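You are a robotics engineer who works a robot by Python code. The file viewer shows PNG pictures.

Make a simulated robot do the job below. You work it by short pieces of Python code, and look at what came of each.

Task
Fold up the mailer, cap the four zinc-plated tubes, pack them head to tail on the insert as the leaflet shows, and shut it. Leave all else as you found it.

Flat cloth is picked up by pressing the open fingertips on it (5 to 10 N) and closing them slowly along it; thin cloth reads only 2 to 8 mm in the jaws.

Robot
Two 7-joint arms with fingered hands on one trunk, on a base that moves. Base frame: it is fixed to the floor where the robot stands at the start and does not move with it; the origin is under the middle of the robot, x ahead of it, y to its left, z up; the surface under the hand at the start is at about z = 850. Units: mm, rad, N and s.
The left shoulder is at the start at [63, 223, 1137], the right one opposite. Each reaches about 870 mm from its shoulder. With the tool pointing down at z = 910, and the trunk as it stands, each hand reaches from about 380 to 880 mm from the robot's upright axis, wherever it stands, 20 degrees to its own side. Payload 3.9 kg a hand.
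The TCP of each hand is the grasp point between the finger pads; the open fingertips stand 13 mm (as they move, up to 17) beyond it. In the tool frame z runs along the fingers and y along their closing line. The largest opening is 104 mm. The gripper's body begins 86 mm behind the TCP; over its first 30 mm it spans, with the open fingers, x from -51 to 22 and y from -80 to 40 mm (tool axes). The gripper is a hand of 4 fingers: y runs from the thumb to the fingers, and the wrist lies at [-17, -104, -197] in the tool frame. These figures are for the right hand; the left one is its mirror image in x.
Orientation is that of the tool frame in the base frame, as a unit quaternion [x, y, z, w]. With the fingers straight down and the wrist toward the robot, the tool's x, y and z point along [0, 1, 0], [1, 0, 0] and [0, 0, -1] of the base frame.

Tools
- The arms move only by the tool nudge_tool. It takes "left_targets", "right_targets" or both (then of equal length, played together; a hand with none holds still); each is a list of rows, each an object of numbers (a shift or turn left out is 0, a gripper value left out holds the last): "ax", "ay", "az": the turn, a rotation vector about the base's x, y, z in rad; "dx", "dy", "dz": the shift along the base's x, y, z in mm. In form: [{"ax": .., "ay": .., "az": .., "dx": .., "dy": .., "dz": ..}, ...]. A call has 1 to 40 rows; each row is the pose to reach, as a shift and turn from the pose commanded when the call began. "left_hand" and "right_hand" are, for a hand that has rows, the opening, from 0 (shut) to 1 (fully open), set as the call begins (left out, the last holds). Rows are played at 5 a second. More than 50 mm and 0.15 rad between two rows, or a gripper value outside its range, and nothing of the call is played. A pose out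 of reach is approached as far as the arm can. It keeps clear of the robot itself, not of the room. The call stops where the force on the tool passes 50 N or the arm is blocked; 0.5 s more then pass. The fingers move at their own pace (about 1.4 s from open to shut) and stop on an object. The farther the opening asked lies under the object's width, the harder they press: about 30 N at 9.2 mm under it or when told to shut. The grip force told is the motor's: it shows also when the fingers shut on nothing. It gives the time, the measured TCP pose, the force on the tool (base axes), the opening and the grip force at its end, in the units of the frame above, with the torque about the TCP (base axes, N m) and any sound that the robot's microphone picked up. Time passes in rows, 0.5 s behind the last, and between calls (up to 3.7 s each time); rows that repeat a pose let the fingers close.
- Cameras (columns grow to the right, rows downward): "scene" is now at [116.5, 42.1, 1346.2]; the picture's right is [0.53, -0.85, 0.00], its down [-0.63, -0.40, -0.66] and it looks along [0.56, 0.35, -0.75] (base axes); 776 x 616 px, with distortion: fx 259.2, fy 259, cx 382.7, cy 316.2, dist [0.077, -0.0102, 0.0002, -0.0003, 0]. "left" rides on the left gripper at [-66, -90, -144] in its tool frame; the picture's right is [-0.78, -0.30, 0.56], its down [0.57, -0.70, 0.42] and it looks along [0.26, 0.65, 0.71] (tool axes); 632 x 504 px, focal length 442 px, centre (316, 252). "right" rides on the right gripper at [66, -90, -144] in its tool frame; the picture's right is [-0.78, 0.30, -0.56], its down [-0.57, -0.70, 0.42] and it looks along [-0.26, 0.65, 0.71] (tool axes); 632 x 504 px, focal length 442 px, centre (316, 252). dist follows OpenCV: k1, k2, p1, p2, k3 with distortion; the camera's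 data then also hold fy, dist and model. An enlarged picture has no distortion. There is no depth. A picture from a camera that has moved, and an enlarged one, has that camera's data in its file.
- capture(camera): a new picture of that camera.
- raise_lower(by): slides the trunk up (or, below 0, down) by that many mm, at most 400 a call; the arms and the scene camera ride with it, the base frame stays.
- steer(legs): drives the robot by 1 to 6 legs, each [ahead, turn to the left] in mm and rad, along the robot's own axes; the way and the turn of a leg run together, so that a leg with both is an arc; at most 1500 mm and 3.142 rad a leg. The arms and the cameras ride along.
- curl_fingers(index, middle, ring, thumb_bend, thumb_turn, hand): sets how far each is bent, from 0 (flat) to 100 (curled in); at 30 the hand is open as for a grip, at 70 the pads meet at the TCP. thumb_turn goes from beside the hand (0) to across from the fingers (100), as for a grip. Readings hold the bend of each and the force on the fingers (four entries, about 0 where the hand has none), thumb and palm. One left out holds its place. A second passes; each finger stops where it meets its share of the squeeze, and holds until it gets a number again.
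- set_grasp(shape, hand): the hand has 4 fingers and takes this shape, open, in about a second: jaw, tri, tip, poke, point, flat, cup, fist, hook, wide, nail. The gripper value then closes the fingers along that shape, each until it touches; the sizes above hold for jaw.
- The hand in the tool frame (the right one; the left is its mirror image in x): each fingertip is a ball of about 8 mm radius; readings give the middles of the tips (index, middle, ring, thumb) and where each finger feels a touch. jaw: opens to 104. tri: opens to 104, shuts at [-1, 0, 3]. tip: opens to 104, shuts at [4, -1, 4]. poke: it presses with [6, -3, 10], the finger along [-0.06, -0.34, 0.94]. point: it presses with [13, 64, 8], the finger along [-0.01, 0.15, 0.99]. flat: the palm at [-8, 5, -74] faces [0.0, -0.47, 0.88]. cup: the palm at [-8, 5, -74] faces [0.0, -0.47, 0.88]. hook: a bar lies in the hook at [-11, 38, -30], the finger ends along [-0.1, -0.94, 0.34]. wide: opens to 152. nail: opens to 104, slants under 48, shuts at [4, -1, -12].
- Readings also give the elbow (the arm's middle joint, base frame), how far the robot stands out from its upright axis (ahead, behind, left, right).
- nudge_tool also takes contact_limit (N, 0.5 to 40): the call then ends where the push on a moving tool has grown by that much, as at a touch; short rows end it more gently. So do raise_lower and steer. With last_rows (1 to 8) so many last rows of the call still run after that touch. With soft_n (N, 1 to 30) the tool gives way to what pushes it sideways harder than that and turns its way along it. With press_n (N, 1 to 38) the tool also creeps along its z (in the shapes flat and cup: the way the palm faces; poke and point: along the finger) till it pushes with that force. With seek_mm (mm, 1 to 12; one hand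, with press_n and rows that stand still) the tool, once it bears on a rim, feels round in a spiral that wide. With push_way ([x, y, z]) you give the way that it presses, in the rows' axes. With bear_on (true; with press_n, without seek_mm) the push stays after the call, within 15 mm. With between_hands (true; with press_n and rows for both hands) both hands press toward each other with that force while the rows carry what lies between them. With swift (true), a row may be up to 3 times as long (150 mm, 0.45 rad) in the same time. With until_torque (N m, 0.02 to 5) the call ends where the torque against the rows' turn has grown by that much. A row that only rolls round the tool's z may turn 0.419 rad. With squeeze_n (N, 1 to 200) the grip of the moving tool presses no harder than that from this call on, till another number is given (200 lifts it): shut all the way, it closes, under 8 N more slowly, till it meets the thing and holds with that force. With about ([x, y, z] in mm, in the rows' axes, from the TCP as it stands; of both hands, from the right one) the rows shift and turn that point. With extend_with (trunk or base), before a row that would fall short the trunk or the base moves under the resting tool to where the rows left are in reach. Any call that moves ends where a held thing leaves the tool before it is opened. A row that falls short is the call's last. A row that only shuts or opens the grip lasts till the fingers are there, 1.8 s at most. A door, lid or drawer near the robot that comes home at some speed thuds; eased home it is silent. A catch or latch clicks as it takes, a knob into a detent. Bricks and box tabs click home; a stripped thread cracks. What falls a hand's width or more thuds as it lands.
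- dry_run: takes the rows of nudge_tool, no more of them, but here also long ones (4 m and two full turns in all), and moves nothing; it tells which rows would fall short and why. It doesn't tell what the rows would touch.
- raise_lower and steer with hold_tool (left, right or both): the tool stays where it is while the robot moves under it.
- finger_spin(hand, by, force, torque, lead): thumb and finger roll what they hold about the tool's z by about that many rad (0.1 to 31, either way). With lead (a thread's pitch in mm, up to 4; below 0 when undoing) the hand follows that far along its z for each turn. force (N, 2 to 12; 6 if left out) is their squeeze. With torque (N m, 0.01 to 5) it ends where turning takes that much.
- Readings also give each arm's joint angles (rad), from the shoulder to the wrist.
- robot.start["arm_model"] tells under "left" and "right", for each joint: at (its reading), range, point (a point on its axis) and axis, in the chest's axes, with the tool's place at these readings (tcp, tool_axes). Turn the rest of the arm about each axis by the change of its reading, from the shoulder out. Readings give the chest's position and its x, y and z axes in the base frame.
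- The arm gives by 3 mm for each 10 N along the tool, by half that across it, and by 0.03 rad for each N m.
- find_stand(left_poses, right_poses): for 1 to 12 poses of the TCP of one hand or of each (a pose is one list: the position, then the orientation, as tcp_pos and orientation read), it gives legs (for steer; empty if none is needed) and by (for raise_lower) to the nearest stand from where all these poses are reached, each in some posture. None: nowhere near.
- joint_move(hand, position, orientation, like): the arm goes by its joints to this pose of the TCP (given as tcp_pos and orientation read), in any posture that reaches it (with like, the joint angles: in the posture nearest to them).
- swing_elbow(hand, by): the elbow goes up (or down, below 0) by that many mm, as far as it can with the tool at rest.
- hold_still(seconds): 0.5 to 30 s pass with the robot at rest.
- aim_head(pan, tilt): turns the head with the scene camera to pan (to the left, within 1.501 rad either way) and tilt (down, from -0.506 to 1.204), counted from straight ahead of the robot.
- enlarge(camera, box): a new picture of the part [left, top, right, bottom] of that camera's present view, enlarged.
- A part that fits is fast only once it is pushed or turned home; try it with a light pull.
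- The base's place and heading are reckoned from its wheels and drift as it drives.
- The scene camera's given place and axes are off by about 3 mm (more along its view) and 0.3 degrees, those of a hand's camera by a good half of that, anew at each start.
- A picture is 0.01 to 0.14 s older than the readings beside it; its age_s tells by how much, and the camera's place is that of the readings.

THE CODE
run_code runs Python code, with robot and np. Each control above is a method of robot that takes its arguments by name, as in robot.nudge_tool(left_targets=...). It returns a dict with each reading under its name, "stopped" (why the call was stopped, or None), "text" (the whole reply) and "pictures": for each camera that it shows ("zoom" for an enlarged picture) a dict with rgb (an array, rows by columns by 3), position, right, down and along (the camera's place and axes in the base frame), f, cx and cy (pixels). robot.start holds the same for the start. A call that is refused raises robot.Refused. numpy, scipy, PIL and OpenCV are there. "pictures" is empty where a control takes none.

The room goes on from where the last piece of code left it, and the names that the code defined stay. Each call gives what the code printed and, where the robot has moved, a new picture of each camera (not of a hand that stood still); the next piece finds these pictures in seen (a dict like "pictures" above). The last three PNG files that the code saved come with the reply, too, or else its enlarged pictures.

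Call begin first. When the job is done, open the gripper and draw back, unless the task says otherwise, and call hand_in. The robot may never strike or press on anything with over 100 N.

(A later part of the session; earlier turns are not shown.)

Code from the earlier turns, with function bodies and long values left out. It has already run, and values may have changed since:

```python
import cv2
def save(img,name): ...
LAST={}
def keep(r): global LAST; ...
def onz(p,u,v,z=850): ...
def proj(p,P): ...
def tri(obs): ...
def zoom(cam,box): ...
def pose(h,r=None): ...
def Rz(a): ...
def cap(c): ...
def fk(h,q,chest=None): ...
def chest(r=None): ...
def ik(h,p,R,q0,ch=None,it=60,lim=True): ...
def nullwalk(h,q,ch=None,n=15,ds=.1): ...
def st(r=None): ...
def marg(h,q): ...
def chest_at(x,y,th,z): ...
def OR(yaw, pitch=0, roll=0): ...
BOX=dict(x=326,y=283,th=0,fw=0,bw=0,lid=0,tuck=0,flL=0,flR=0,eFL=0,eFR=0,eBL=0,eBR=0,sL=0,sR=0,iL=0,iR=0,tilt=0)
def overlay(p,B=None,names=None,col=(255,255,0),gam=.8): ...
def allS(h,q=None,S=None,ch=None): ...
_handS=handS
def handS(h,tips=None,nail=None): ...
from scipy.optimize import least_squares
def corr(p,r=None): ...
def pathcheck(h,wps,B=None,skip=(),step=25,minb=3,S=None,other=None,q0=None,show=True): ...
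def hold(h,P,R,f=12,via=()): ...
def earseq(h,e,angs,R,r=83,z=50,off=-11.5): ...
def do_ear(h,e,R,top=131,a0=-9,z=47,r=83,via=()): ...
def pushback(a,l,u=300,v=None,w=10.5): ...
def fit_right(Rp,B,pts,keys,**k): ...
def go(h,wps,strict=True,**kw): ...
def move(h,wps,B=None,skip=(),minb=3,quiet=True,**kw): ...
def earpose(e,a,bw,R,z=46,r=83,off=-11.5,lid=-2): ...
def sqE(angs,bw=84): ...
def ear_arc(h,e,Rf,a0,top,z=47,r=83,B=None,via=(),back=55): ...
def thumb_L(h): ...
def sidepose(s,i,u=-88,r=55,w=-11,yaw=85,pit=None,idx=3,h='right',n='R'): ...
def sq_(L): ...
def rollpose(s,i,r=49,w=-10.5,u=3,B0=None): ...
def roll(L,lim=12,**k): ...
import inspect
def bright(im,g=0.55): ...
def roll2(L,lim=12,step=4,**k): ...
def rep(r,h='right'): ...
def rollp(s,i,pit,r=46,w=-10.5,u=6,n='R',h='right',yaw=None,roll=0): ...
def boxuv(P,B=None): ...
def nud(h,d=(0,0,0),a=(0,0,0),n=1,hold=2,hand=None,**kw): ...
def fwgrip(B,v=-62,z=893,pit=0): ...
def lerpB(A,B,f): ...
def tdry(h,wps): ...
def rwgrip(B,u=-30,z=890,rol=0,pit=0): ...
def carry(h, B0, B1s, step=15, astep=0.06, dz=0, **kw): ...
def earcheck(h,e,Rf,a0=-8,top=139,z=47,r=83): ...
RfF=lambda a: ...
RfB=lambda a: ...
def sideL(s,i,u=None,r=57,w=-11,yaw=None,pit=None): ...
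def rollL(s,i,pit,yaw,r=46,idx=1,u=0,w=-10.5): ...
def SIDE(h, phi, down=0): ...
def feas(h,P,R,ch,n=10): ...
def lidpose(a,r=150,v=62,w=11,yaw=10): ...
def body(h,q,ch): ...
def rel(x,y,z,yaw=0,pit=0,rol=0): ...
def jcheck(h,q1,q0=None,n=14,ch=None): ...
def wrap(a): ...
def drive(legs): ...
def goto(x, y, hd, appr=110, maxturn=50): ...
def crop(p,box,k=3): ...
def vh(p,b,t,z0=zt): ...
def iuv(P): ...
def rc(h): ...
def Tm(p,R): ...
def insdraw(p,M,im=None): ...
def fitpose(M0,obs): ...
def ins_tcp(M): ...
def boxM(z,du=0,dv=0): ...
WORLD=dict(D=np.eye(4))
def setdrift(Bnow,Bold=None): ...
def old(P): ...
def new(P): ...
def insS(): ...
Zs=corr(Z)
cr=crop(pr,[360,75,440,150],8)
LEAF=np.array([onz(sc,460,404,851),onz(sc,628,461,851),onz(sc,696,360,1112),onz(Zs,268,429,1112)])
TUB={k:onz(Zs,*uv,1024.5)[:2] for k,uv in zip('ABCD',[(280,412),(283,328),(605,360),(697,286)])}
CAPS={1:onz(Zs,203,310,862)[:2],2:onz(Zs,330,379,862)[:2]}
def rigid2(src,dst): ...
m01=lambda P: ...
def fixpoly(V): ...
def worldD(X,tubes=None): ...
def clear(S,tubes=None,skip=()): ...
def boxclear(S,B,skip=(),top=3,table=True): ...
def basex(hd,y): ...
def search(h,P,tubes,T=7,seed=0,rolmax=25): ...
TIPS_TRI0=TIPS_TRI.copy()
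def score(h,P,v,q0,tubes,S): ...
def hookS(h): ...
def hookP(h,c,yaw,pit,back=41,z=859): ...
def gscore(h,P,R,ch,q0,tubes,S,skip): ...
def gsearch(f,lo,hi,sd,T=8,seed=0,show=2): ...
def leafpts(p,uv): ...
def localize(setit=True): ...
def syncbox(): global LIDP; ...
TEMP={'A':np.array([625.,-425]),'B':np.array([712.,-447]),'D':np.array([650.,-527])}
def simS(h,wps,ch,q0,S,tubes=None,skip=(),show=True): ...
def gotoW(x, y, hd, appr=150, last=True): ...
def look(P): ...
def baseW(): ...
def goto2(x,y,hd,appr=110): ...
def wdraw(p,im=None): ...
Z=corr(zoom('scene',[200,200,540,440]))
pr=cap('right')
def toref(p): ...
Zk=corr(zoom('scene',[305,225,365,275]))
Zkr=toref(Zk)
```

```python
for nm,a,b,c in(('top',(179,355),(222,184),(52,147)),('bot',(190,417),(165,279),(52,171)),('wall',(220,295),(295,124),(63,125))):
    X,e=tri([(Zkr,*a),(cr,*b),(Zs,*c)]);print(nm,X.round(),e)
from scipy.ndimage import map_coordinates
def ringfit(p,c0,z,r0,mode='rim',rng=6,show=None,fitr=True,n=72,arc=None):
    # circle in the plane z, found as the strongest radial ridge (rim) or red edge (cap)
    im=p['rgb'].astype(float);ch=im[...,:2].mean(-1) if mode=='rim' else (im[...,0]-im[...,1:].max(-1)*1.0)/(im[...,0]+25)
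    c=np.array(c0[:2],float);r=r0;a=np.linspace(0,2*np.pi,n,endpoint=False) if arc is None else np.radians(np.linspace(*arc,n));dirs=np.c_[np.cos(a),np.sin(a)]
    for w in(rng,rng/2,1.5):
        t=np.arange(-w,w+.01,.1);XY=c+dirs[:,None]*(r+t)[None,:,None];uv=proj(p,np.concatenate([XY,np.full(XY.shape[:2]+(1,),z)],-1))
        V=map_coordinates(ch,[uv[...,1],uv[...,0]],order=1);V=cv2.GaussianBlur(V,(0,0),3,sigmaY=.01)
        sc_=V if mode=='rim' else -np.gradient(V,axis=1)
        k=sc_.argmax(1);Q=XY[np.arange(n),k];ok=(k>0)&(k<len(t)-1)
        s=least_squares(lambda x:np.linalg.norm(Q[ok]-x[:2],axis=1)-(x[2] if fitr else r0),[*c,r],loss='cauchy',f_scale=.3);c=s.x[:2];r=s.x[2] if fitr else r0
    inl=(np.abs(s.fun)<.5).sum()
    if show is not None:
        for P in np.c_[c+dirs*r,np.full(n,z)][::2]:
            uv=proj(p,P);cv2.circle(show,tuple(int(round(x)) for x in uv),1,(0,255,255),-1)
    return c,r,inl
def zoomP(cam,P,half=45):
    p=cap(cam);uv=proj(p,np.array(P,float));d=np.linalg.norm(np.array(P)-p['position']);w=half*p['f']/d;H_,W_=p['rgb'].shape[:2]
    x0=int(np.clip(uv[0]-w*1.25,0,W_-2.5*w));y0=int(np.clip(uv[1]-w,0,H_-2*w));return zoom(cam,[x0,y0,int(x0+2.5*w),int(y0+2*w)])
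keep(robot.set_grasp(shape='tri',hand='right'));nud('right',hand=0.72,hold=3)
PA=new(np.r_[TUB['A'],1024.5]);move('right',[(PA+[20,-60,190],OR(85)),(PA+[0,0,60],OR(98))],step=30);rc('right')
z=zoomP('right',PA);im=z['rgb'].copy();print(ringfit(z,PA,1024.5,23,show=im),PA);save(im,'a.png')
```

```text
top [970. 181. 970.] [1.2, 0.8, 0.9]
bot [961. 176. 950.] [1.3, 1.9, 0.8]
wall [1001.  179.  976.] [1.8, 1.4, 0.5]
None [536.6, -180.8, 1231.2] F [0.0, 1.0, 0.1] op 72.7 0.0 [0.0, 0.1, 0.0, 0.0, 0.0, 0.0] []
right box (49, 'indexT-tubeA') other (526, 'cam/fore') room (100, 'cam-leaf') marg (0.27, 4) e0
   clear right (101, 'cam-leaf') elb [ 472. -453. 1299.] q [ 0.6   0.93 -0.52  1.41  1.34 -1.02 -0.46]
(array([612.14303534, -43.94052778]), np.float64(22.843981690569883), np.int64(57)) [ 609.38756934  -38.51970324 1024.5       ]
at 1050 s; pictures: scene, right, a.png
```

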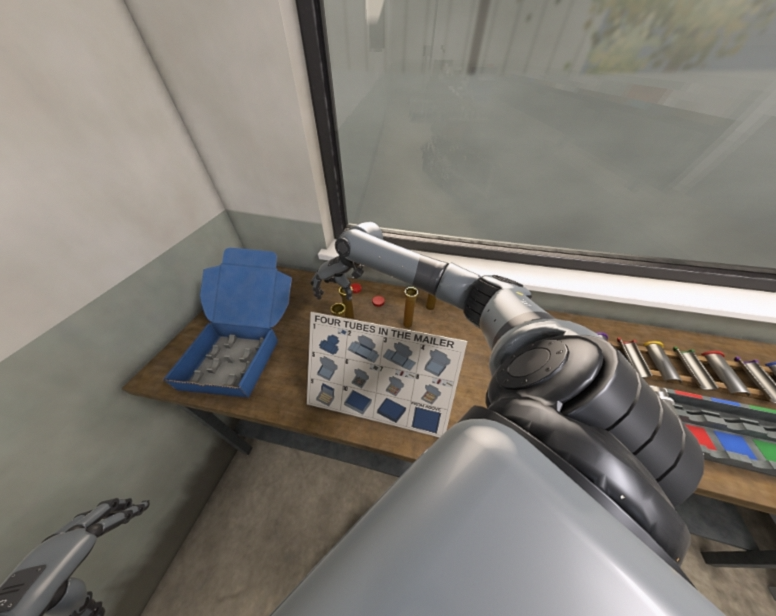

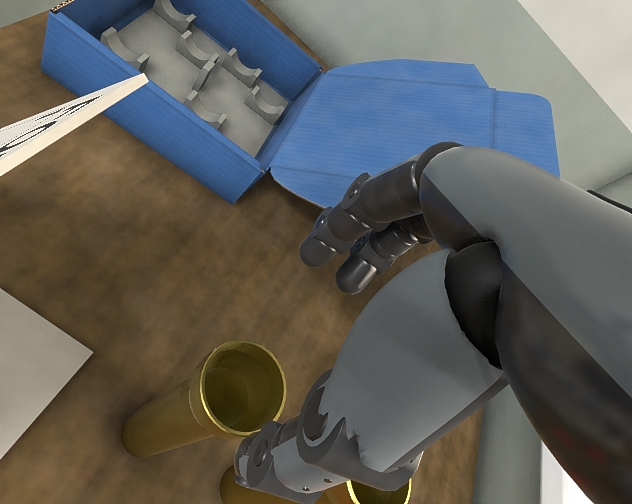

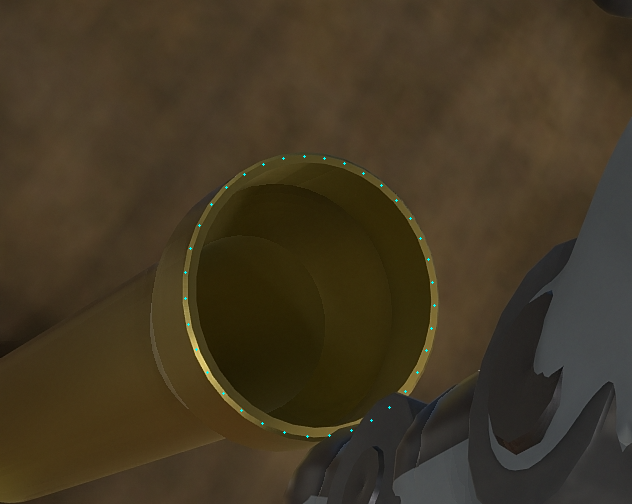

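```python
src=inspect.getsource(worldD).replace('918-.04*y-x','960-.04*y-x').replace('z-1012,955-z','z-978,943-z');exec(src)
def findtube(h,k,z=1024.5,name='a.png'):
    P=new(np.r_[TUB[k],z]);zz=zoomP(h,P);im=zz['rgb'].copy();c,r,n=ringfit(zz,P,z,22.85,show=im,rng=8);save(im,name)
    print('tube',k,c.round(1),'r %.2f inl %d'%(r,n),'moved',(c-P[:2]).round(1))
    if n<25 or abs(r-22.85)>.8:raise Exception('ring')
    TUB[k]=old(np.r_[c,0])[:2];return c
def topgrab(h,k,c,R,z=1019):
    P=np.r_[c,z];move(h,[(P+[0,0,35],R)],step=15,skip=[('','tube'+k)])
    pc=pathcheck(h,[(P,R)],skip=[('','tube'+k)]);assert pc['ok']
    r=go(h,[(P,R)],step=7,hold=1,quiet=True,contact_limit=2.5);rep(r,h);rc(h);assert not r['stopped']
    r=nud(h,hand=0.0,squeeze_n=200,hold=6);print(r.get(h+'_touch'));assert 35<r[h+'_opening']<56
    HELD[h]=dict(k=k,T=np.linalg.inv(Tm(*pose(h)))@Tm(np.r_[c,849.5],Rz(0)));TUB.pop(k)
    r=go(h,[(pose(h)[0]+[0,0,14],None)],step=5,hold=4,quiet=True);rep(r,h);print('weight',r.get(h+'_mean force'))
def tubeS(h):
    S=handS(h)
    if h in HELD:S=S+[('held',(HELD[h]['T']@np.array([0,0,z,1.]))[:3],rr) for z,rr in((16,19),(40,18),(70,18),(100,18),(130,18),(155,26))]
    return S
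HELD={}
c=findtube('right','A');topgrab('right','A',c,OR(98))
```

```text
tube A [612.1 -43.9] r 22.84 inl 59 moved [ 2.8 -5.4]
right box (58, 'ringP-tubeB') other (531, 'indexD/indexT') room (74, 'cam-leaf') marg (1.01, 6) e0
right box (31, 'ringP-tubeB') other (523, 'upper/fore') room (47, 'cam-leaf') marg (1.05, 6) e0
None [612.7, -43.9, 1020.3] F [0.3, -0.3, 0.4] op 72.8 0.0 [0.1, 0.0, 0.0, 0.0, 0.0, 0.0] []
   clear right (48, 'cam-leaf') elb [ 463. -442. 1279.] q [ 0.57  0.84 -0.55  1.27  1.33 -0.93 -0.58]
None [612.7, -44.0, 1020.4] F [0.9, 0.2, 0.6] op 34.7 30.2 [14.7, 14.9, 0.1, 0.1, 28.5, 0.0] []
[[6.2, 23.0, 4.1], [-8.6, 22.9, 3.3], None, [-1.2, -23.0, 2.7]]
Traceback (most recent call last):
  File "code209", line 19, in <module>
    c=findtube('right','A');topgrab('right','A',c,OR(98))
                            ~~~~~~~^^^^^^^^^^^^^^^^^^^^^^
  File "code209", line 11, in topgrab
    r=nud(h,hand=0.0,squeeze_n=200,hold=6);print(r.get(h+'_touch'));assert 35<r[h+'_opening']<56
                                                                           ^^^^^^^^^^^^^^^^^^^^^
AssertionError
at 1055 s; pictures: scene, right, a.png
```

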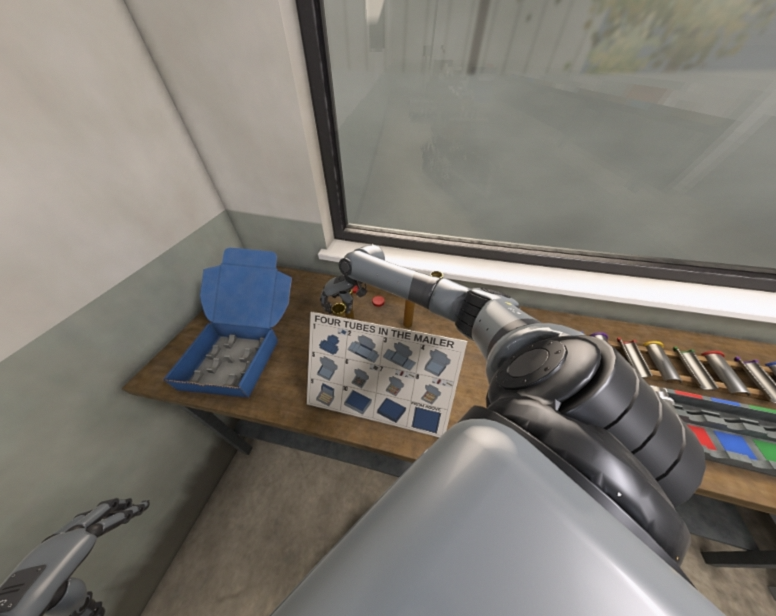

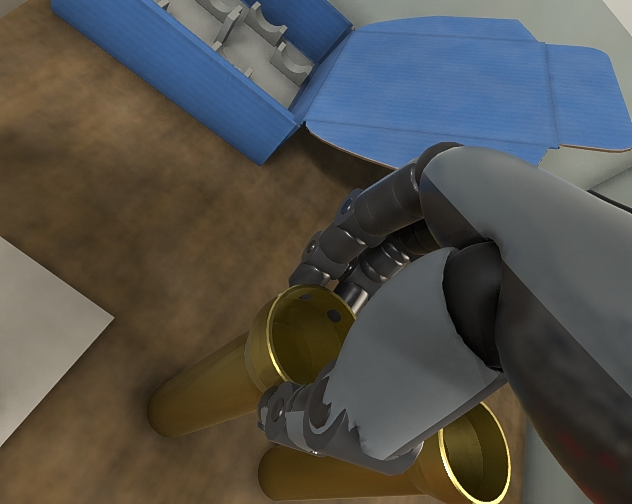

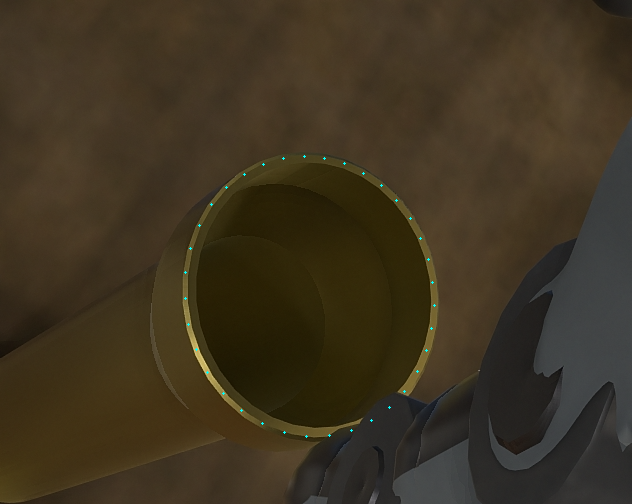

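```python
def topgrab(h,k,c,R,z=1019):
    P=np.r_[c,z];move(h,[(P+[0,0,35],R)],step=15,skip=[('','tube'+k)])
    pc=pathcheck(h,[(P,R)],skip=[('','tube'+k)]);assert pc['ok']
    r=go(h,[(P,R)],step=7,hold=1,quiet=True,contact_limit=2.5);rep(r,h);rc(h);assert not r['stopped']
    r=nud(h,hand=0.0,squeeze_n=200,hold=6);print(r.get(h+'_touch'));assert 28<r[h+'_opening']<56
    HELD[h]=dict(k=k,T=np.linalg.inv(Tm(*pose(h)))@Tm(np.r_[c,849.5],Rz(0)));TUB.pop(k)
    r=go(h,[(pose(h)[0]+[0,0,14],None)],step=5,hold=4,quiet=True);rep(r,h);print('weight',r.get(h+'_mean force'))
h='right';c=np.array([612.1,-43.9])
HELD[h]=dict(k='A',T=np.linalg.inv(Tm(*pose(h)))@Tm(np.r_[c,849.5],Rz(0)));TUB.pop('A')
r=go(h,[(pose(h)[0]+[0,0,14],None)],step=5,hold=4,quiet=True);rep(r,h);print(r['text'])
```

```text
None [612.5, -44.5, 1032.3] F [0.0, -0.2, -3.5] op 34.0 30.2 [14.6, 14.8, 0.0, 0.0, 28.4, 0.0] []
time_s: 1057.2
left_tcp_pos: [-9.5, 49.2, 1060.4]
left_orientation: [0.525, 0.85, 0.036, 0.021]
left_ft_force: [0.1, -0.5, -0.3]
left_mean force: [-0.05, 0.19, 0.05]
left_torque: [0.0, 0.01, 0.01]
left_opening: 103.5
left_grasp_force: 0.0
left_shape: jaw
left_bend: [30.0, 30.0, 30.0, 30.0, 98.0]
left_finger forces: [0.0, 0.0, 0.0, 0.0, 0.0, 0.0]
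left_fingertips: [[-12.7, 58.6, 2.9], [10.4, 59.9, 3.7], [35.6, 59.9, 0.9], [0.3, -59.7, 1.1]]
left_joint angles: [-0.515, 0.532, -0.066, 2.442, 0.628, -1.101, -0.222]
left_elbow: [-343.6, -257.6, 1200.4]
right_tcp_pos: [612.5, -44.5, 1032.3]
right_orientation: [-0.069, 0.998, -0.001, 0.001]
right_ft_force: [0.0, -0.2, -3.5]
right_mean force: [-0.03, 0.02, -2.68]
right_torque: [-0.01, 0.03, -0.01]
right_opening: 34.0
right_grasp_force: 30.2
right_shape: tri
right_bend: [55.0, 55.0, 100.0, 60.0, 100.0]
right_finger forces: [14.6, 14.8, 0.0, 0.0, 28.4, 0.0]
right_fingertips: [[8.3, 26.5, 3.4], [-11.4, 26.2, 4.4], [-29.4, -4.6, -64.5], [0.3, -27.1, 2.6]]
right_touch: [[7.6, 21.8, 3.9], [-9.1, 23.2, 4.6], -, [-1.2, -22.5, 2.9]]
right_joint angles: [0.571, 0.86, -0.541, 1.307, 1.328, -0.951, -0.548]
right_elbow: [462.2, -444.4, 1281.7]
right joints allow a turn about the tool's z of: [2.793, -0.698]
trunk travel left (down, up): [-879.0, 61.0]
robot x, y, heading: [-15.7, -418.5, 0.989]
stands out: [718.0, 236.0, 432.0, 493.0]
chest position: [-14.1, -414.0, 1426.2]
chest axes: [[0.5528, 0.8333, -0.0005], [-0.8333, 0.5528, 0.0002], [0.0005, 0.0003, 1.0]]
head pan, tilt: [-0.684, 0.829]
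stops so far: 2
at 1057 s; pictures: scene, right
```

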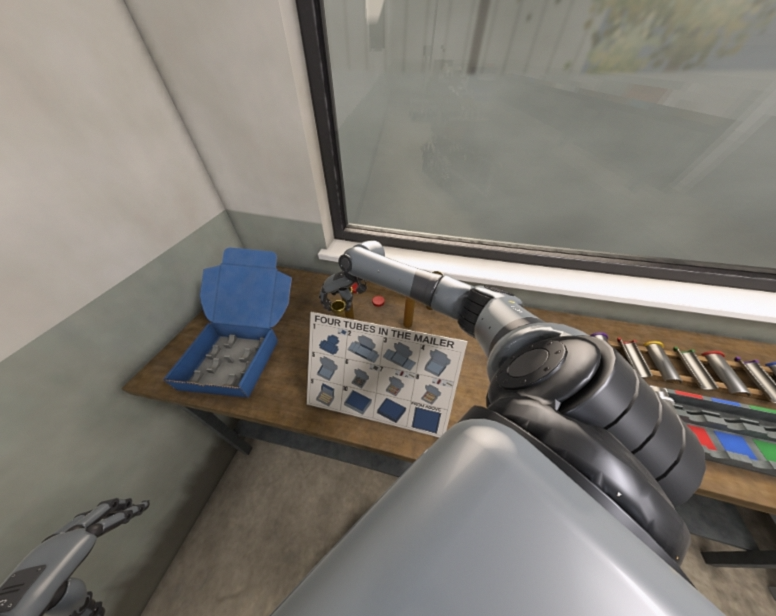

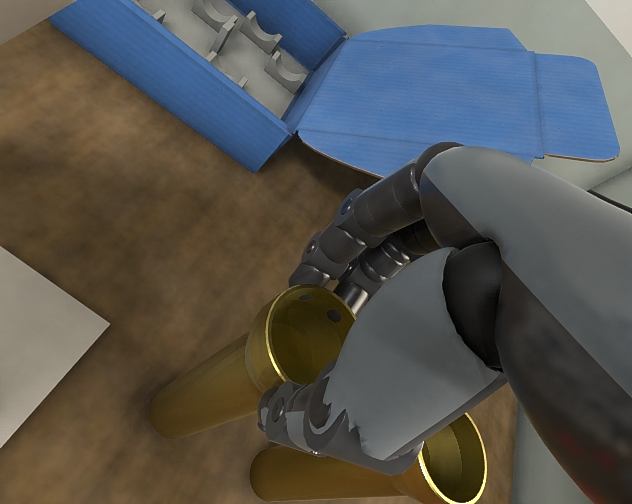

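```python
h='right'
print(new([*TEMP['A'],0]),new([*TEMP['B'],0]),new([*TEMP['D'],0]))
Pa=new([*TEMP['A'],1020.4]);p0,R0=pose(h)
print(HELD[h]['T'].round(2))
for yaw in (80,90,98,105,115):
    wps=[(p0+[0,0,25],None),(np.r_[Pa[:2],p0[2]+25],OR(yaw)),(Pa+[0,0,8],OR(yaw))]
    print(yaw);pathcheck(h,wps,S=tubeS(h))
print(worldD(np.array([[600,-400,1000.]])))
```

```text
[ 599.86388541 -411.16400442    0.        ] [ 687.22043949 -431.70256472    0.        ] [ 626.5701609  -512.73060744    0.        ]
[[-9.900e-01 -1.400e-01 -0.000e+00  9.000e-01]
 [-1.400e-01  9.900e-01 -0.000e+00  5.500e-01]
 [ 0.000e+00 -0.000e+00 -1.000e+00  1.709e+02]
 [ 0.000e+00  0.000e+00  0.000e+00  1.000e+00]]
80
right box (5, 'held-TABLE') other (531, 'upper/fore') room (45, 'cam-leaf') marg (0.24, 1) e0
90
right box (5, 'held-TABLE') other (531, 'upper/fore') room (49, 'palm-leaf') marg (0.31, 1) e0
98
right box (5, 'held-TABLE') other (531, 'upper/fore') room (51, 'palm-leaf') marg (0.37, 1) e0
105
right box (5, 'held-TABLE') other (531, 'upper/fore') room (52, 'palm-leaf') marg (0.42, 1) e0
115
right box (5, 'held-TABLE') other (531, 'upper/fore') room (54, 'palm-leaf') marg (0.5, 1) e0
{'wall': array([988.97421957]), 'back': array([387.57500093]), 'table': array([150.5]), 'sill': array([351.91869232]), 'leaf': array([71.33222236]), 'tubeB': array([358.2109366]), 'tubeC': array([191.02151254]), 'tubeD': array([262.37071716])}
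at 1057 s; pictures: none, as the robot has not moved
```

```python
h='right'
Pa=new([*TEMP['A'],1020.4]);p0,R0=pose(h)
r=go(h,[(p0+[0,0,25],None)],step=12,quiet=True,contact_limit=6);rc(h)
mid=(p0+Pa)/2;mid[2]=p0[2]+25
r=go(h,[(mid,OR(98))],step=20,quiet=True);rep(r,h);rc(h)
r=go(h,[(np.r_[Pa[:2],p0[2]+25],OR(98))],step=20,quiet=True);rep(r,h);rc(h)
r=go(h,[(Pa+[0,0,8],OR(98))],step=10,hold=3,quiet=True,contact_limit=3);rep(r,h);rc(h)
```

```text
clear right (78, 'cam-leaf') elb [ 470. -450. 1288.] q [ 0.57  0.89 -0.52  1.36  1.33 -0.99 -0.51]
None [607.3, -226.7, 1058.5] F [-0.3, 0.1, -2.5] op 32.9 29.9 [14.6, 14.7, 0.1, 0.0, 27.9, 0.0] []
   clear right (69, 'cam-leaf') elb [ 451. -614. 1340.] q [-0.05  1.29 -0.18  1.8   1.6  -0.86 -0.62]
None [599.9, -413.4, 1056.6] F [0.6, -0.3, -2.7] op 32.5 29.9 [14.6, 16.6, 0.0, 0.0, 29.7, 0.0] []
   clear right (58, 'palm-leaf') elb [ 370. -719. 1372.] q [-0.78  1.22  0.44  1.88  1.86 -0.94 -1.04]
None [600.0, -409.9, 1028.2] F [0.0, -0.9, -2.6] op 32.5 30.4 [14.6, 16.8, 0.1, 0.1, 29.6, 0.0] []
   clear right (49, 'palm-leaf') elb [ 375. -712. 1362.] q [-0.72  1.22  0.34  1.84  1.86 -0.9  -1.09]
at 1067 s; pictures: scene, right
```

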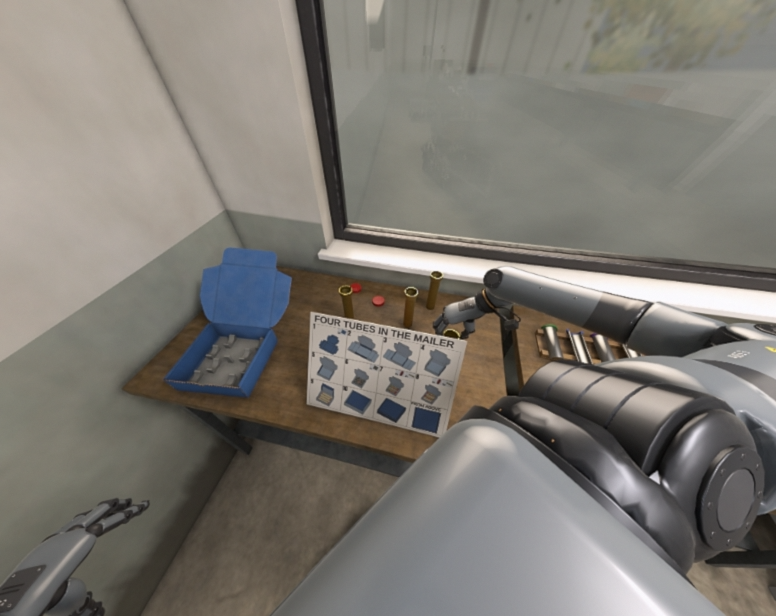

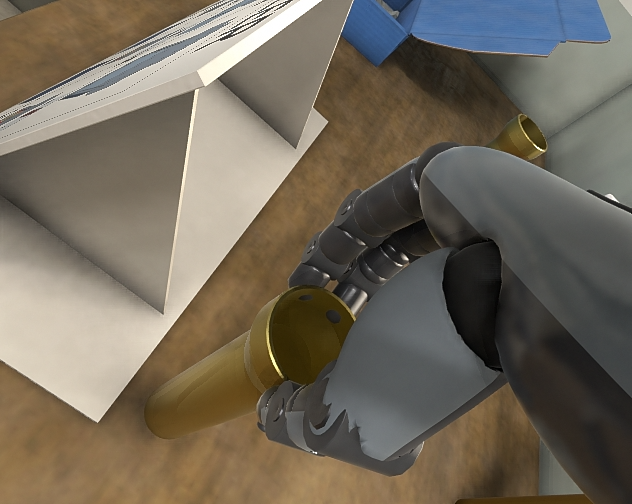

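```python
def setdown(h,k,maxd=14,rise=38,op=0.8):
    p=pose(h)[0]
    r=go(h,[(p-[0,0,maxd],None)],step=2,hold=1,quiet=True,contact_limit=2.5);rep(r,h)
    if not r['stopped']:raise Exception('no touch')
    r=keep(robot.hold_still(seconds=0.6));print('F',r[h+'_mean force'],r[h+'_tcp_pos'],r[h+'_torque'])
    c=(Tm(*pose(h))@HELD[h]['T'])[:3,3];print('base of tube',c.round(1))
    return c
def release(h,k,c,rise=38,op=0.85):
    r=nud(h,hand=op,hold=7);HELD.pop(h);TUB[k]=old(np.r_[c[:2],0])[:2]
    r=go(h,[(pose(h)[0]+[0,0,rise],None)],step=10,hold=2,quiet=True,contact_limit=3);rep(r,h);rc(h)
c=setdown('right','A')
```

```text
stopped in row 6 (right hand): the force on the tool changed by as much as was asked; the commanded pose now lies on the row's line, as far along as the tool got [599.7, -411.0, 1021.2] F [-1.0, 0.3, -2.2] op 32.7 29.5 [14.6, 16.2, 0.0, 0.0, 28.9, 0.0] []
F [0.17, -0.01, -2.1] [599.6, -411.0, 1021.2] [-0.01, -0.03, 0.0]
base of tube [ 597.9 -409.6  850.3]
at 1069 s; pictures: scene, right
```

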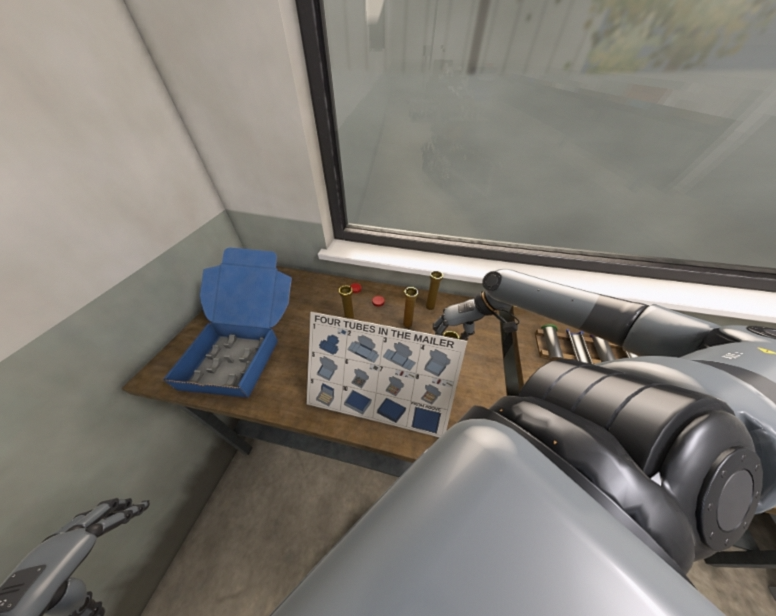

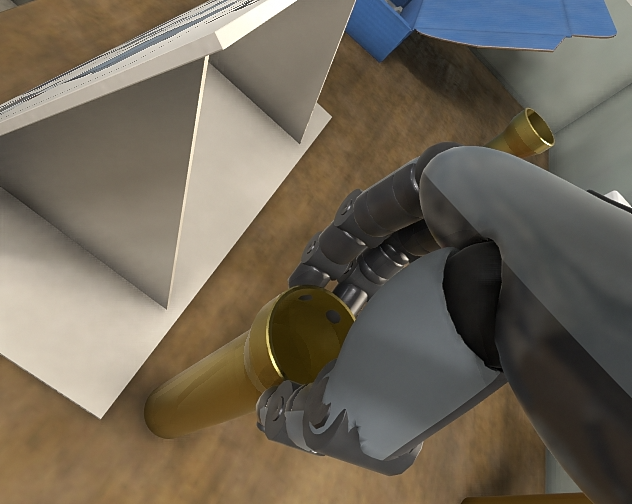

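```python
h='right'
r=nud(h,(0,0,-0.8),hold=3);print(r[h+'_mean force'])
release(h,'A',c)
```

```text
None [597.9, -410.5, 1019.7] F [-0.9, -0.3, 0.0] op 32.7 30.2 [14.7, 16.3, 0.0, 0.0, 29.0, 0.0] []
[-0.19, 0.1, -0.83]
None [599.3, -411.3, 1020.0] F [0.3, 0.1, 0.2] op 89.7 0.1 [0.0, 0.1, 0.1, 0.0, 0.0, 0.0] []
None [599.2, -409.7, 1056.6] F [0.0, -0.1, -0.3] op 89.7 0.0 [0.0, 0.0, 0.1, 0.0, 0.0, 0.1] []
   clear right (60, 'palm-leaf') elb [ 373. -717. 1371.] q [-0.77  1.22  0.44  1.88  1.87 -0.94 -1.05]
at 1076 s; pictures: scene, right
```

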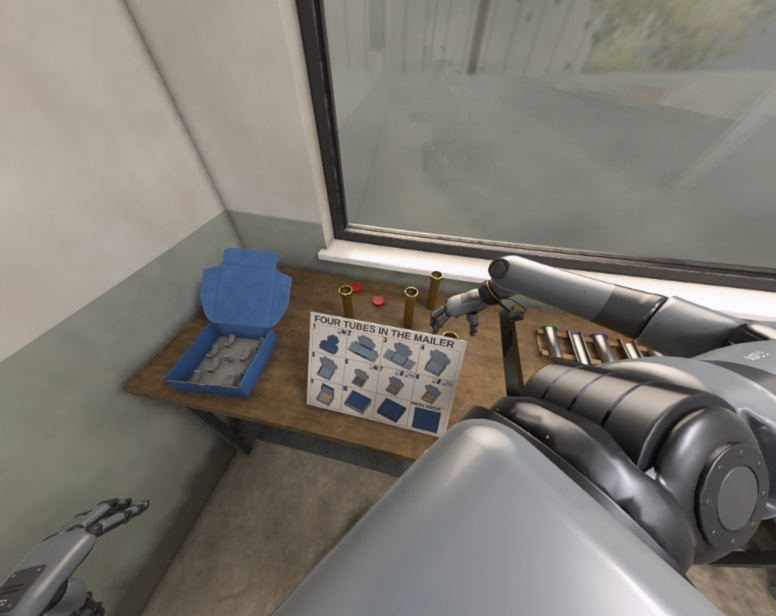

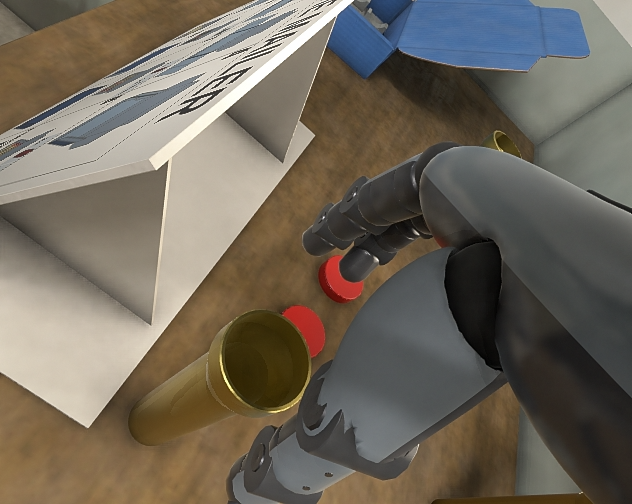

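```python
h='right';S=_handS(h,TIPS_TRI0,False)
print(chest())
def tubesnow(**ch):
    T={k:v for k,v in TUB.items()};T.update(ch);return {k:v for k,v in T.items() if v is not None}
import inspect
try:
    print(worldD(np.array([[600,-400,1000.]]),tubes={'A':np.array([625,-425.])}))
except Exception as e:print(e)
```

```text
(array([ -14.4, -413.3, 1427.5]), array([[ 5.528e-01,  8.333e-01, -1.000e-04],
       [-8.333e-01,  5.528e-01,  1.000e-04],
       [ 1.000e-04,  0.000e+00,  1.000e+00]]))
{'wall': array([988.97421957]), 'back': array([387.57500093]), 'table': array([150.5]), 'sill': array([351.91869232]), 'leaf': array([71.33222236]), 'tubeA': array([0.])}
at 1076 s; pictures: none, as the robot has not moved
```

```python
h='right';S=_handS(h,TIPS_TRI0,False);ch0=chest()
SK=[(a,'table') for a in('indexT','indexD','index2','middleT','middleD','middle2','thumbT','thumb3','thumbD')]
qn=np.array(LAST['right_joint angles'])
def mk(k,tubes):
    P=new(np.r_[CAPS[k],862])
    def f(v,q0):
        cz,yaw,rol=v;ch=(np.r_[ch0[0][:2],cz],ch0[1])
        s,q,i=gscore(h,P,OR(yaw,0,rol),ch,q0,tubes,S,SK);return s-.1*abs(rol),q,i
    return f
for k in (3,4,2):
    for nm,tb in (('now',tubesnow()),('noBCD',tubesnow(B=None,C=None,D=None))):
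        print(k,nm);gsearch(mk(k,tb),[1150,-30,-20],[1480,200,20],np.array([50,15,8]),T=6)
```

```text
3 now
   35 [1474.   94.  -10.] [ 0.65  0.77 -1.13  0.59  2.36 -0.46 -1.55] ((36, 'indexP-table'), 287, np.float64(0.44), array([ 447., -414., 1310.]))
   35 [1417.   95.  -10.] [ 0.73  1.06 -1.39  1.05  2.36 -0.29 -1.3 ] ((36, 'indexP-table'), 286, 0.5, array([ 486., -456., 1314.]))
3 noBCD
   37 [1345.  101.   -4.] [ 0.61  1.18 -1.04  1.2   2.07 -0.59 -1.12] ((37, 'ringP-table'), 286, 0.79, array([ 490., -495., 1258.]))
   37 [1352.   92.   -4.] [ 0.81  1.23 -1.42  1.26  2.25 -0.37 -1.01] ((37, 'ringP-table'), 288, 0.61, array([ 500., -480., 1295.]))
4 now
   32 [1355.  149.  -16.] [ 0.58  1.21 -1.07  1.01  2.42 -1.06 -2.3 ] ((34, 'cam-tubeA'), 394, 0.44, array([ 490., -506., 1271.]))
   32 [1185.  151.  -17.] [ 0.76  1.64 -1.13  1.44  2.52 -1.12 -2.1 ] ((34, 'flange-tubeC'), 395, 0.34, array([ 491., -560., 1216.]))
4 noBCD
   37 [1332.  176.   -4.] [ 0.92  0.9  -1.39  0.5   2.3  -1.55 -2.54] ((37, 'ringP-table'), 353, np.float64(0.35), array([ 480., -390., 1238.]))
   37 [1306.  169.   -4.] [ 1.08  1.04 -2.35  0.61  0.04  1.42  0.32] ((37, 'ringP-table'), 382, 0.21, array([ 497., -419., 1248.]))
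2 now
   14 [1209.    4.   12.] [ 1.42  0.88 -2.4   0.8   1.8  -0.38  1.45] ((15, 'fore-leaf'), 228, 0.17, array([ 481., -337., 1211.]))
   9 [1215.   49.  -20.] [ 1.42  0.79 -2.48  0.72  1.93 -0.3   0.47] ((11, 'fore-leaf'), 243, 0.09, array([ 471., -319., 1207.]))
2 noBCD
   19 [1221.   -3.   19.] [ 1.4   0.93 -2.42  0.89  1.48 -0.27  1.93] ((21, 'fore-leaf'), 239, 0.14, array([ 487., -352., 1221.]))
   2 [1217.   45.  -17.] [ 1.35  0.83 -2.26  0.68  1.79 -0.38  0.5 ] ((4, 'fore-leaf'), 239, 0.31, array([ 475., -330., 1197.]))
at 1076 s; pictures: none, as the robot has not moved
```

```python
h='right';p0,R0=pose(h);P3=new(np.r_[CAPS[3],862]);print(P3,new(np.r_[TUB['B'],0]),new(np.r_[TUB['C'],0]))
for yaw in (85,95,105,115,125):
  for rol in (0,-5):
    R=OR(yaw,0,rol)
    wps=[(np.r_[P3[:2],1057],R),(P3,R)]
    print(yaw,rol,end=' ');c=pathcheck(h,wps,S=S,skip=[(a,'TABLE') for a,b in SK]);print('     ',c['q'].round(2))
```

```text
[ 665.10903786 -179.34656832  862.        ] [698.56877296 -28.64809035   0.        ] [ 758.21002229 -251.44722906    0.        ]
85 0 right box (1, 'fore-LEAF') other (522, 'upper/fore') room (1, 'fore-leaf') marg (0.45, 1) e0
      [ 0.38  0.78 -0.5   0.93  1.52 -0.66 -0.91]
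85 -5 right box (-9, 'fore-LEAF') other (530, 'upper/fore') room (-9, 'fore-leaf') marg (0.45, 1) e0
      [ 0.33  0.81 -0.56  1.05  1.39 -0.55 -0.77]
95 0 right box (7, 'wrist-tubeC') other (509, 'upper/fore') room (7, 'wrist-tubeC') marg (0.46, 1) e0
      [ 0.47  0.72 -0.45  0.74  1.62 -0.82 -1.23]
95 -5 right box (2, 'fore-LEAF') other (521, 'upper/fore') room (2, 'fore-leaf') marg (0.45, 1) e0
      [ 0.38  0.77 -0.48  0.92  1.54 -0.7  -1.13]
105 0 right box (-4, 'wrist-tubeC') other (486, 'upper/fore') room (-4, 'wrist-tubeC') marg (0.36, 4) e3
      [ 0.65  0.62 -0.32  0.39  1.58 -1.   -1.58]
105 -5 right box (7, 'wrist-tubeC') other (508, 'upper/fore') room (7, 'wrist-tubeC') marg (0.46, 1) e0
      [ 0.48  0.72 -0.43  0.73  1.63 -0.86 -1.44]
115 0 right box (-2, 'flange-tubeC') other (478, 'upper/fore') room (-4, 'flange-tubeC') marg (0.24, 4) e24
      [ 0.73  0.6  -0.36  0.28  1.6  -1.12 -1.76]
115 -5 right box (-4, 'wrist-tubeC') other (481, 'upper/fore') room (-4, 'wrist-tubeC') marg (0.27, 4) e3
      [ 0.7   0.6  -0.32  0.3   1.59 -1.04 -1.82]
125 0 right box (2, 'wrist-tubeC') other (475, 'upper/fore') room (2, 'wrist-tubeC') marg (0.2, 4) e39
      [ 0.77  0.59 -0.4   0.23  1.6  -1.22 -1.9 ]
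125 -5 right box (-1, 'wrist-tubeC') other (478, 'upper/fore') room (-1, 'flange-tubeC') marg (0.23, 4) e24
      [ 0.74  0.6  -0.36  0.27  1.6  -1.15 -1.95]
at 1076 s; pictures: none, as the robot has not moved
```

```python
h='right'
LAY1=dict(A=np.array([650,-535.]),B=TUB['B'],C=np.array([760,-540.]),D=TUB['D'])
for k in (3,4):
    print(k,'LAY1');gsearch(mk(k,LAY1),[1150,60,-6],[1480,140,6],np.array([50,15,4]),T=6)
Dsave=WORLD['D'].copy();WORLD['D']=np.eye(4)
try:
    SL=_handS('left',TIPS_TRI0*[-1,1,1],False)
    LAY2=dict(A=TEMP['A'],B=TEMP['B'],C=TUB['C'],D=TEMP['D'])
    def mkL(P,tubes,skip=SK):
        def f(v,q0):
            by,hd,cz,yaw,rol=v;ch=chest_at(basex(hd,by),by,hd,cz)
            s,q,i=gscore('left',P,OR(yaw,0,rol),ch,q0,tubes,SL,skip);return s-.1*abs(rol),q,i
        return f
    for k in (1,2,3,4):
        print(k,'left');gsearch(mkL(np.r_[CAPS[k],862],LAY2),[-400,-75,1050,-140,-15],[60,10,1480,60,15],np.array([50,8,50,15,6]),T=12)
finally:WORLD['D']=Dsave
```

```text
3 LAY1
   37 [1409.  117.   -4.] [ 0.74  0.69 -0.69  0.35  1.94 -1.05 -1.79] ((37, 'fore-leaf'), 286, np.float64(0.2), array([ 448., -378., 1262.]))
   37 [1285.  113.   -4.] [ 0.87  1.3  -1.32  1.22  2.38 -0.73 -1.39] ((37, 'ringP-table'), 286, 0.48, array([ 505., -484., 1254.]))
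4 LAY1
   37 [1464.  115.   -3.] [ 0.54  0.68 -0.33  0.36  1.72 -1.07 -1.93] ((37, 'fore-leaf'), 372, np.float64(0.21), array([ 438., -421., 1286.]))
   37 [1201.  132.   -4.] [ 0.91  1.6  -1.33  1.41  2.52 -1.05 -1.72] ((37, 'ringP-table'), 378, 0.35, array([ 496., -543., 1233.]))
1 left
   16 [ -72.  -70. 1311.   60.  -15.] [-0.02  1.27 -0.62  0.77  0.93 -0.83  2.16] ((17, 'indexK-sill'), 157, np.float64(0.62), array([ 510.,   10., 1209.]))
   16 [  36.  -48. 1052.   60.  -15.] [ 1.16  1.16 -1.24  0.81  0.98 -1.38  1.97] ((17, 'indexK-sill'), 54, 0.63, array([ 506.,  112., 1053.]))
2 left
   37 [  29.  -68. 1101.  -20.    4.] [-0.11  1.79 -0.34  1.41  1.29 -0.73  0.9 ] ((37, 'ringP-table'), 97, 0.78, array([ 513.,  133., 1150.]))
   37 [ -65.  -60. 1201.  -46.    4.] [ 0.03  1.41 -0.24  1.17  1.54 -0.66 -0.15] ((37, 'ringP-table'), 111, np.float64(1.02), array([ 495.,   98., 1150.]))
3 left
   37 [  -2.  -57. 1397.  -88.    4.] [ 0.5   1.12 -1.33  0.89 -0.18  0.45  1.31] ((37, 'ringP-table'), 138, np.float64(0.74), array([ 489.,   88., 1276.]))
   37 [ -58.  -68. 1093. -136.    4.] [-0.41  1.44  0.49  1.48  2.1  -1.53 -1.48] ((37, 'ringP-table'), 84, 0.48, array([ 499.,   97., 1069.]))
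4 left
   37 [-288.  -60. 1438.  -95.    4.] [-0.18  1.13 -0.34  1.1   2.22 -0.72 -1.67] ((37, 'ringP-table'), 277, 0.64, array([ 457.,  -96., 1305.]))
   37 [-319.  -73. 1467.  -98.    4.] [-0.47  0.99 -0.04  0.89  2.35 -0.85 -1.97] ((37, 'ringP-table'), 278, 0.51, array([ 463., -169., 1320.]))
at 1076 s; pictures: none, as the robot has not moved
```

```python
h='right';Tsave=dict(TUB);TUB.update(LAY1)
try:
  for k in (3,4):
    P=new(np.r_[CAPS[k],862])
    for cz in (1427,1370,1310):
      ch=(np.r_[ch0[0][:2],cz],ch0[1])
      for yaw in (105,115,125):
        R=OR(yaw,0,-3);q,e,_=ik(h,P+[0,0,195],R,np.array([0.2,1.1,-0.4,1.5,1.6,-0.9,-0.9]),ch)
        for dz in (150,100,50,0):q,e,_=ik(h,P+[0,0,dz],R,q,ch)
        out=[]
        for kk,qq,el in sorted([(0,q,None)]+nullwalk(h,q,ch,n=16,ds=.15)[::2],key=lambda t:t[0]):
            c=clear(allS(h,qq,S,ch),skip=SK);out.append('%d:%d(%.2f)'%(fk(h,qq,ch)[2][3][2],c[0],marg(h,qq)[0]))
        print(k,cz,yaw,'e%.0f'%e,'nat',fk(h,q,ch)[2][3].round(),clear(allS(h,q,S,ch),skip=SK),'|',' '.join(out[::2]))
finally:TUB.update(Tsave)
```

```text
3 1427 105 e0 nat [ 439. -423. 1250.] (18, 'fore-leaf') | 1276:35(0.10) 1283:35(0.00) 1285:32(0.38) 1272:37(0.56) 1250:18(0.59) 1235:2(0.59) 1229:-7(0.53) 1241:-1(0.43) 1270:21(0.23)
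3 1427 115 e13 nat [ 437. -360. 1276.] (34, 'fore-leaf') | 1249:12(0.42) 1257:25(0.46) 1272:39(0.40) 1277:40(0.24) 1275:34(0.20) 1272:26(0.21)
3 1427 125 e28 nat [ 439. -403. 1256.] (25, 'fore-leaf') | 1283:44(0.14) 1282:47(0.18) 1286:46(0.34) 1273:43(0.48) 1255:25(0.51) 1246:15(0.50) 1251:12(0.40) 1273:25(0.22) 1283:34(0.15)
3 1370 105 e0 nat [ 452. -485. 1205.] (-6, 'fore-leaf') | 1304:36(0.02) 1284:38(0.41) 1254:35(0.79) 1214:2(1.01) 1184:-24(1.00) 1153:-40(0.83) 1143:-47(0.68) 1156:-48(0.60)
3 1370 115 e0 nat [ 455. -457. 1209.] (0, 'fore-leaf') | 1289:36(0.00) 1276:37(0.34) 1250:34(0.72) 1218:9(0.84) 1193:-15(0.84) 1167:-34(0.72) 1164:-32(0.61) 1181:-25(0.56)
3 1370 125 e0 nat [ 457. -416. 1219.] (10, 'fore-leaf') | 1258:34(0.00) 1260:37(0.38) 1243:35(0.57) 1219:10(0.61) 1202:-10(0.61) 1195:-21(0.55) 1206:-15(0.44) 1235:8(0.26)
3 1310 105 e0 nat [ 463. -518. 1168.] (-27, 'fore-leaf') | 1301:35(0.00) 1279:32(0.35) 1249:36(0.68) 1206:6(1.00) 1167:-27(1.07) 1116:-51(0.85) 1083:-47(0.64) 1078:-43(0.49) 1098:-43(0.42)
3 1310 115 e0 nat [ 466. -496. 1168.] (-20, 'fore-leaf') | 1290:38(0.00) 1266:33(0.35) 1234:38(0.68) 1192:1(1.01) 1156:-30(0.89) 1113:-49(0.68) 1093:-51(0.50) 1096:-40(0.39)
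3 1310 125 e0 nat [ 469. -470. 1171.] (-16, 'fore-leaf') | 1275:37(0.02) 1254:36(0.38) 1223:31(0.72) 1181:-8(0.84) 1148:-31(0.71) 1118:-47(0.53) 1109:-49(0.39) 1124:-46(0.33)
4 1427 105 e0 nat [ 434. -528. 1247.] (11, 'fore-leaf') | 1327:36(0.00) 1309:36(0.37) 1284:37(0.76) 1247:11(0.98) 1218:-12(0.98) 1190:-28(0.81) 1182:-29(0.67) 1196:-26(0.60)
4 1427 115 e0 nat [ 441. -501. 1249.] (18, 'fore-leaf') | 1315:38(0.00) 1303:35(0.34) 1280:37(0.72) 1249:18(0.83) 1225:-4(0.83) 1203:-24(0.71) 1201:-26(0.60) 1216:-15(0.56)
4 1427 125 e0 nat [ 447. -463. 1254.] (27, 'fore-leaf') | 1290:36(0.00) 1289:33(0.33) 1276:37(0.58) 1254:27(0.62) 1237:12(0.63) 1226:-1(0.58) 1233:1(0.49) 1253:14(0.34)
4 1370 105 e0 nat [ 443. -567. 1219.] (2, 'fore-leaf') | 1327:40(0.02) 1305:38(0.37) 1275:35(0.70) 1230:10(1.04) 1193:-15(1.03) 1143:-44(0.80) 1117:-41(0.59) 1118:-39(0.46)
4 1370 115 e0 nat [ 448. -547. 1216.] (5, 'fore-leaf') | 1318:37(0.00) 1299:40(0.32) 1268:35(0.66) 1228:14(1.00) 1191:-16(0.89) 1149:-44(0.68) 1127:-47(0.50) 1132:-48(0.38)
4 1370 125 e0 nat [ 453. -524. 1215.] (9, 'fore-leaf') | 1309:37(0.00) 1291:37(0.31) 1263:36(0.64) 1226:19(0.89) 1193:-11(0.76) 1156:-32(0.57) 1140:-36(0.41) 1148:-37(0.32)
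4 1310 105 e0 nat [ 451. -593. 1195.] (4, 'fore-leaf') | 1319:36(0.00) 1299:32(0.29) 1274:37(0.56) 1234:23(0.85) 1194:4(1.05) 1130:-19(0.89) 1076:-43(0.63) 1053:-45(0.41) 1061:-47(0.28)
4 1310 115 e0 nat [ 455. -577. 1187.] (2, 'fore-leaf') | 1311:34(0.00) 1293:35(0.25) 1266:37(0.52) 1227:26(0.81) 1187:2(0.98) 1126:-25(0.75) 1081:-37(0.50) 1063:-40(0.31) 1074:-42(0.20)
4 1310 125 e0 nat [ 460. -557. 1182.] (5, 'fore-leaf') | 1302:33(0.01) 1281:36(0.30) 1250:37(0.57) 1208:20(0.87) 1168:-2(0.78) 1116:-28(0.56) 1081:-49(0.34) 1075:-44(0.19)
at 1076 s; pictures: none, as the robot has not moved
```

```python
h='right'
c=findtube(h,'A')
TEMP.update(A=np.array([650,-535.]),C=np.array([760,-540.]))
def topgrab(h,k,c,R,z=1019,sq=20):
    P=np.r_[c,z];move(h,[(P+[0,0,35],R)],step=15,skip=[('','tube'+k)],hand=0.85)
    pc=pathcheck(h,[(P,R)],skip=[('','tube'+k)]);assert pc['ok']
    r=go(h,[(P,R)],step=7,hold=1,quiet=True,contact_limit=2.5);rep(r,h);rc(h);assert not r['stopped']
    r=nud(h,hand=0.0,squeeze_n=sq,hold=6);print(r.get(h+'_touch'));assert 28<r[h+'_opening']<56
    HELD[h]=dict(k=k,T=np.linalg.inv(Tm(*pose(h)))@Tm(np.r_[c,849.5],Rz(0)));TUB.pop(k)
    r=go(h,[(pose(h)[0]+[0,0,14],None)],step=5,hold=4,quiet=True);rep(r,h);print('weight',r.get(h+'_mean force'))
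topgrab(h,'A',c,OR(98))
```

```text
tube A [ 596.7 -410.6] r 23.32 inl 41 moved [-1.2 -1. ]
right box (49, 'indexT-LEAF') other (590, 'upper/upper') room (55, 'palm-leaf') marg (0.37, 1) e0
right box (45, 'indexT-LEAF') other (588, 'upper/upper') room (47, 'palm-leaf') marg (0.41, 1) e0
None [596.4, -411.3, 1017.0] F [0.4, 0.1, -0.3] op 89.7 0.1 [0.0, 0.1, 0.1, 0.1, 0.1, 0.0] []
   clear right (47, 'palm-leaf') elb [ 373. -712. 1356.] q [-0.7   1.21  0.31  1.83  1.84 -0.88 -1.08]
None [596.5, -411.1, 1016.9] F [0.7, 0.9, -0.7] op 38.3 14.3 [6.9, 6.0, 0.0, 0.0, 12.4, 0.0] []
[[6.7, 19.7, 3.6], [-8.9, 19.4, 4.4], None, [-0.7, -24.7, 2.8]]
None [595.9, -411.0, 1030.8] F [-0.2, -0.6, -2.3] op 36.4 20.2 [9.8, 8.6, 0.0, 0.0, 18.1, 0.0] []
weight [-0.05, -0.3, -2.6]
at 1083 s; pictures: scene, right, a.png
```

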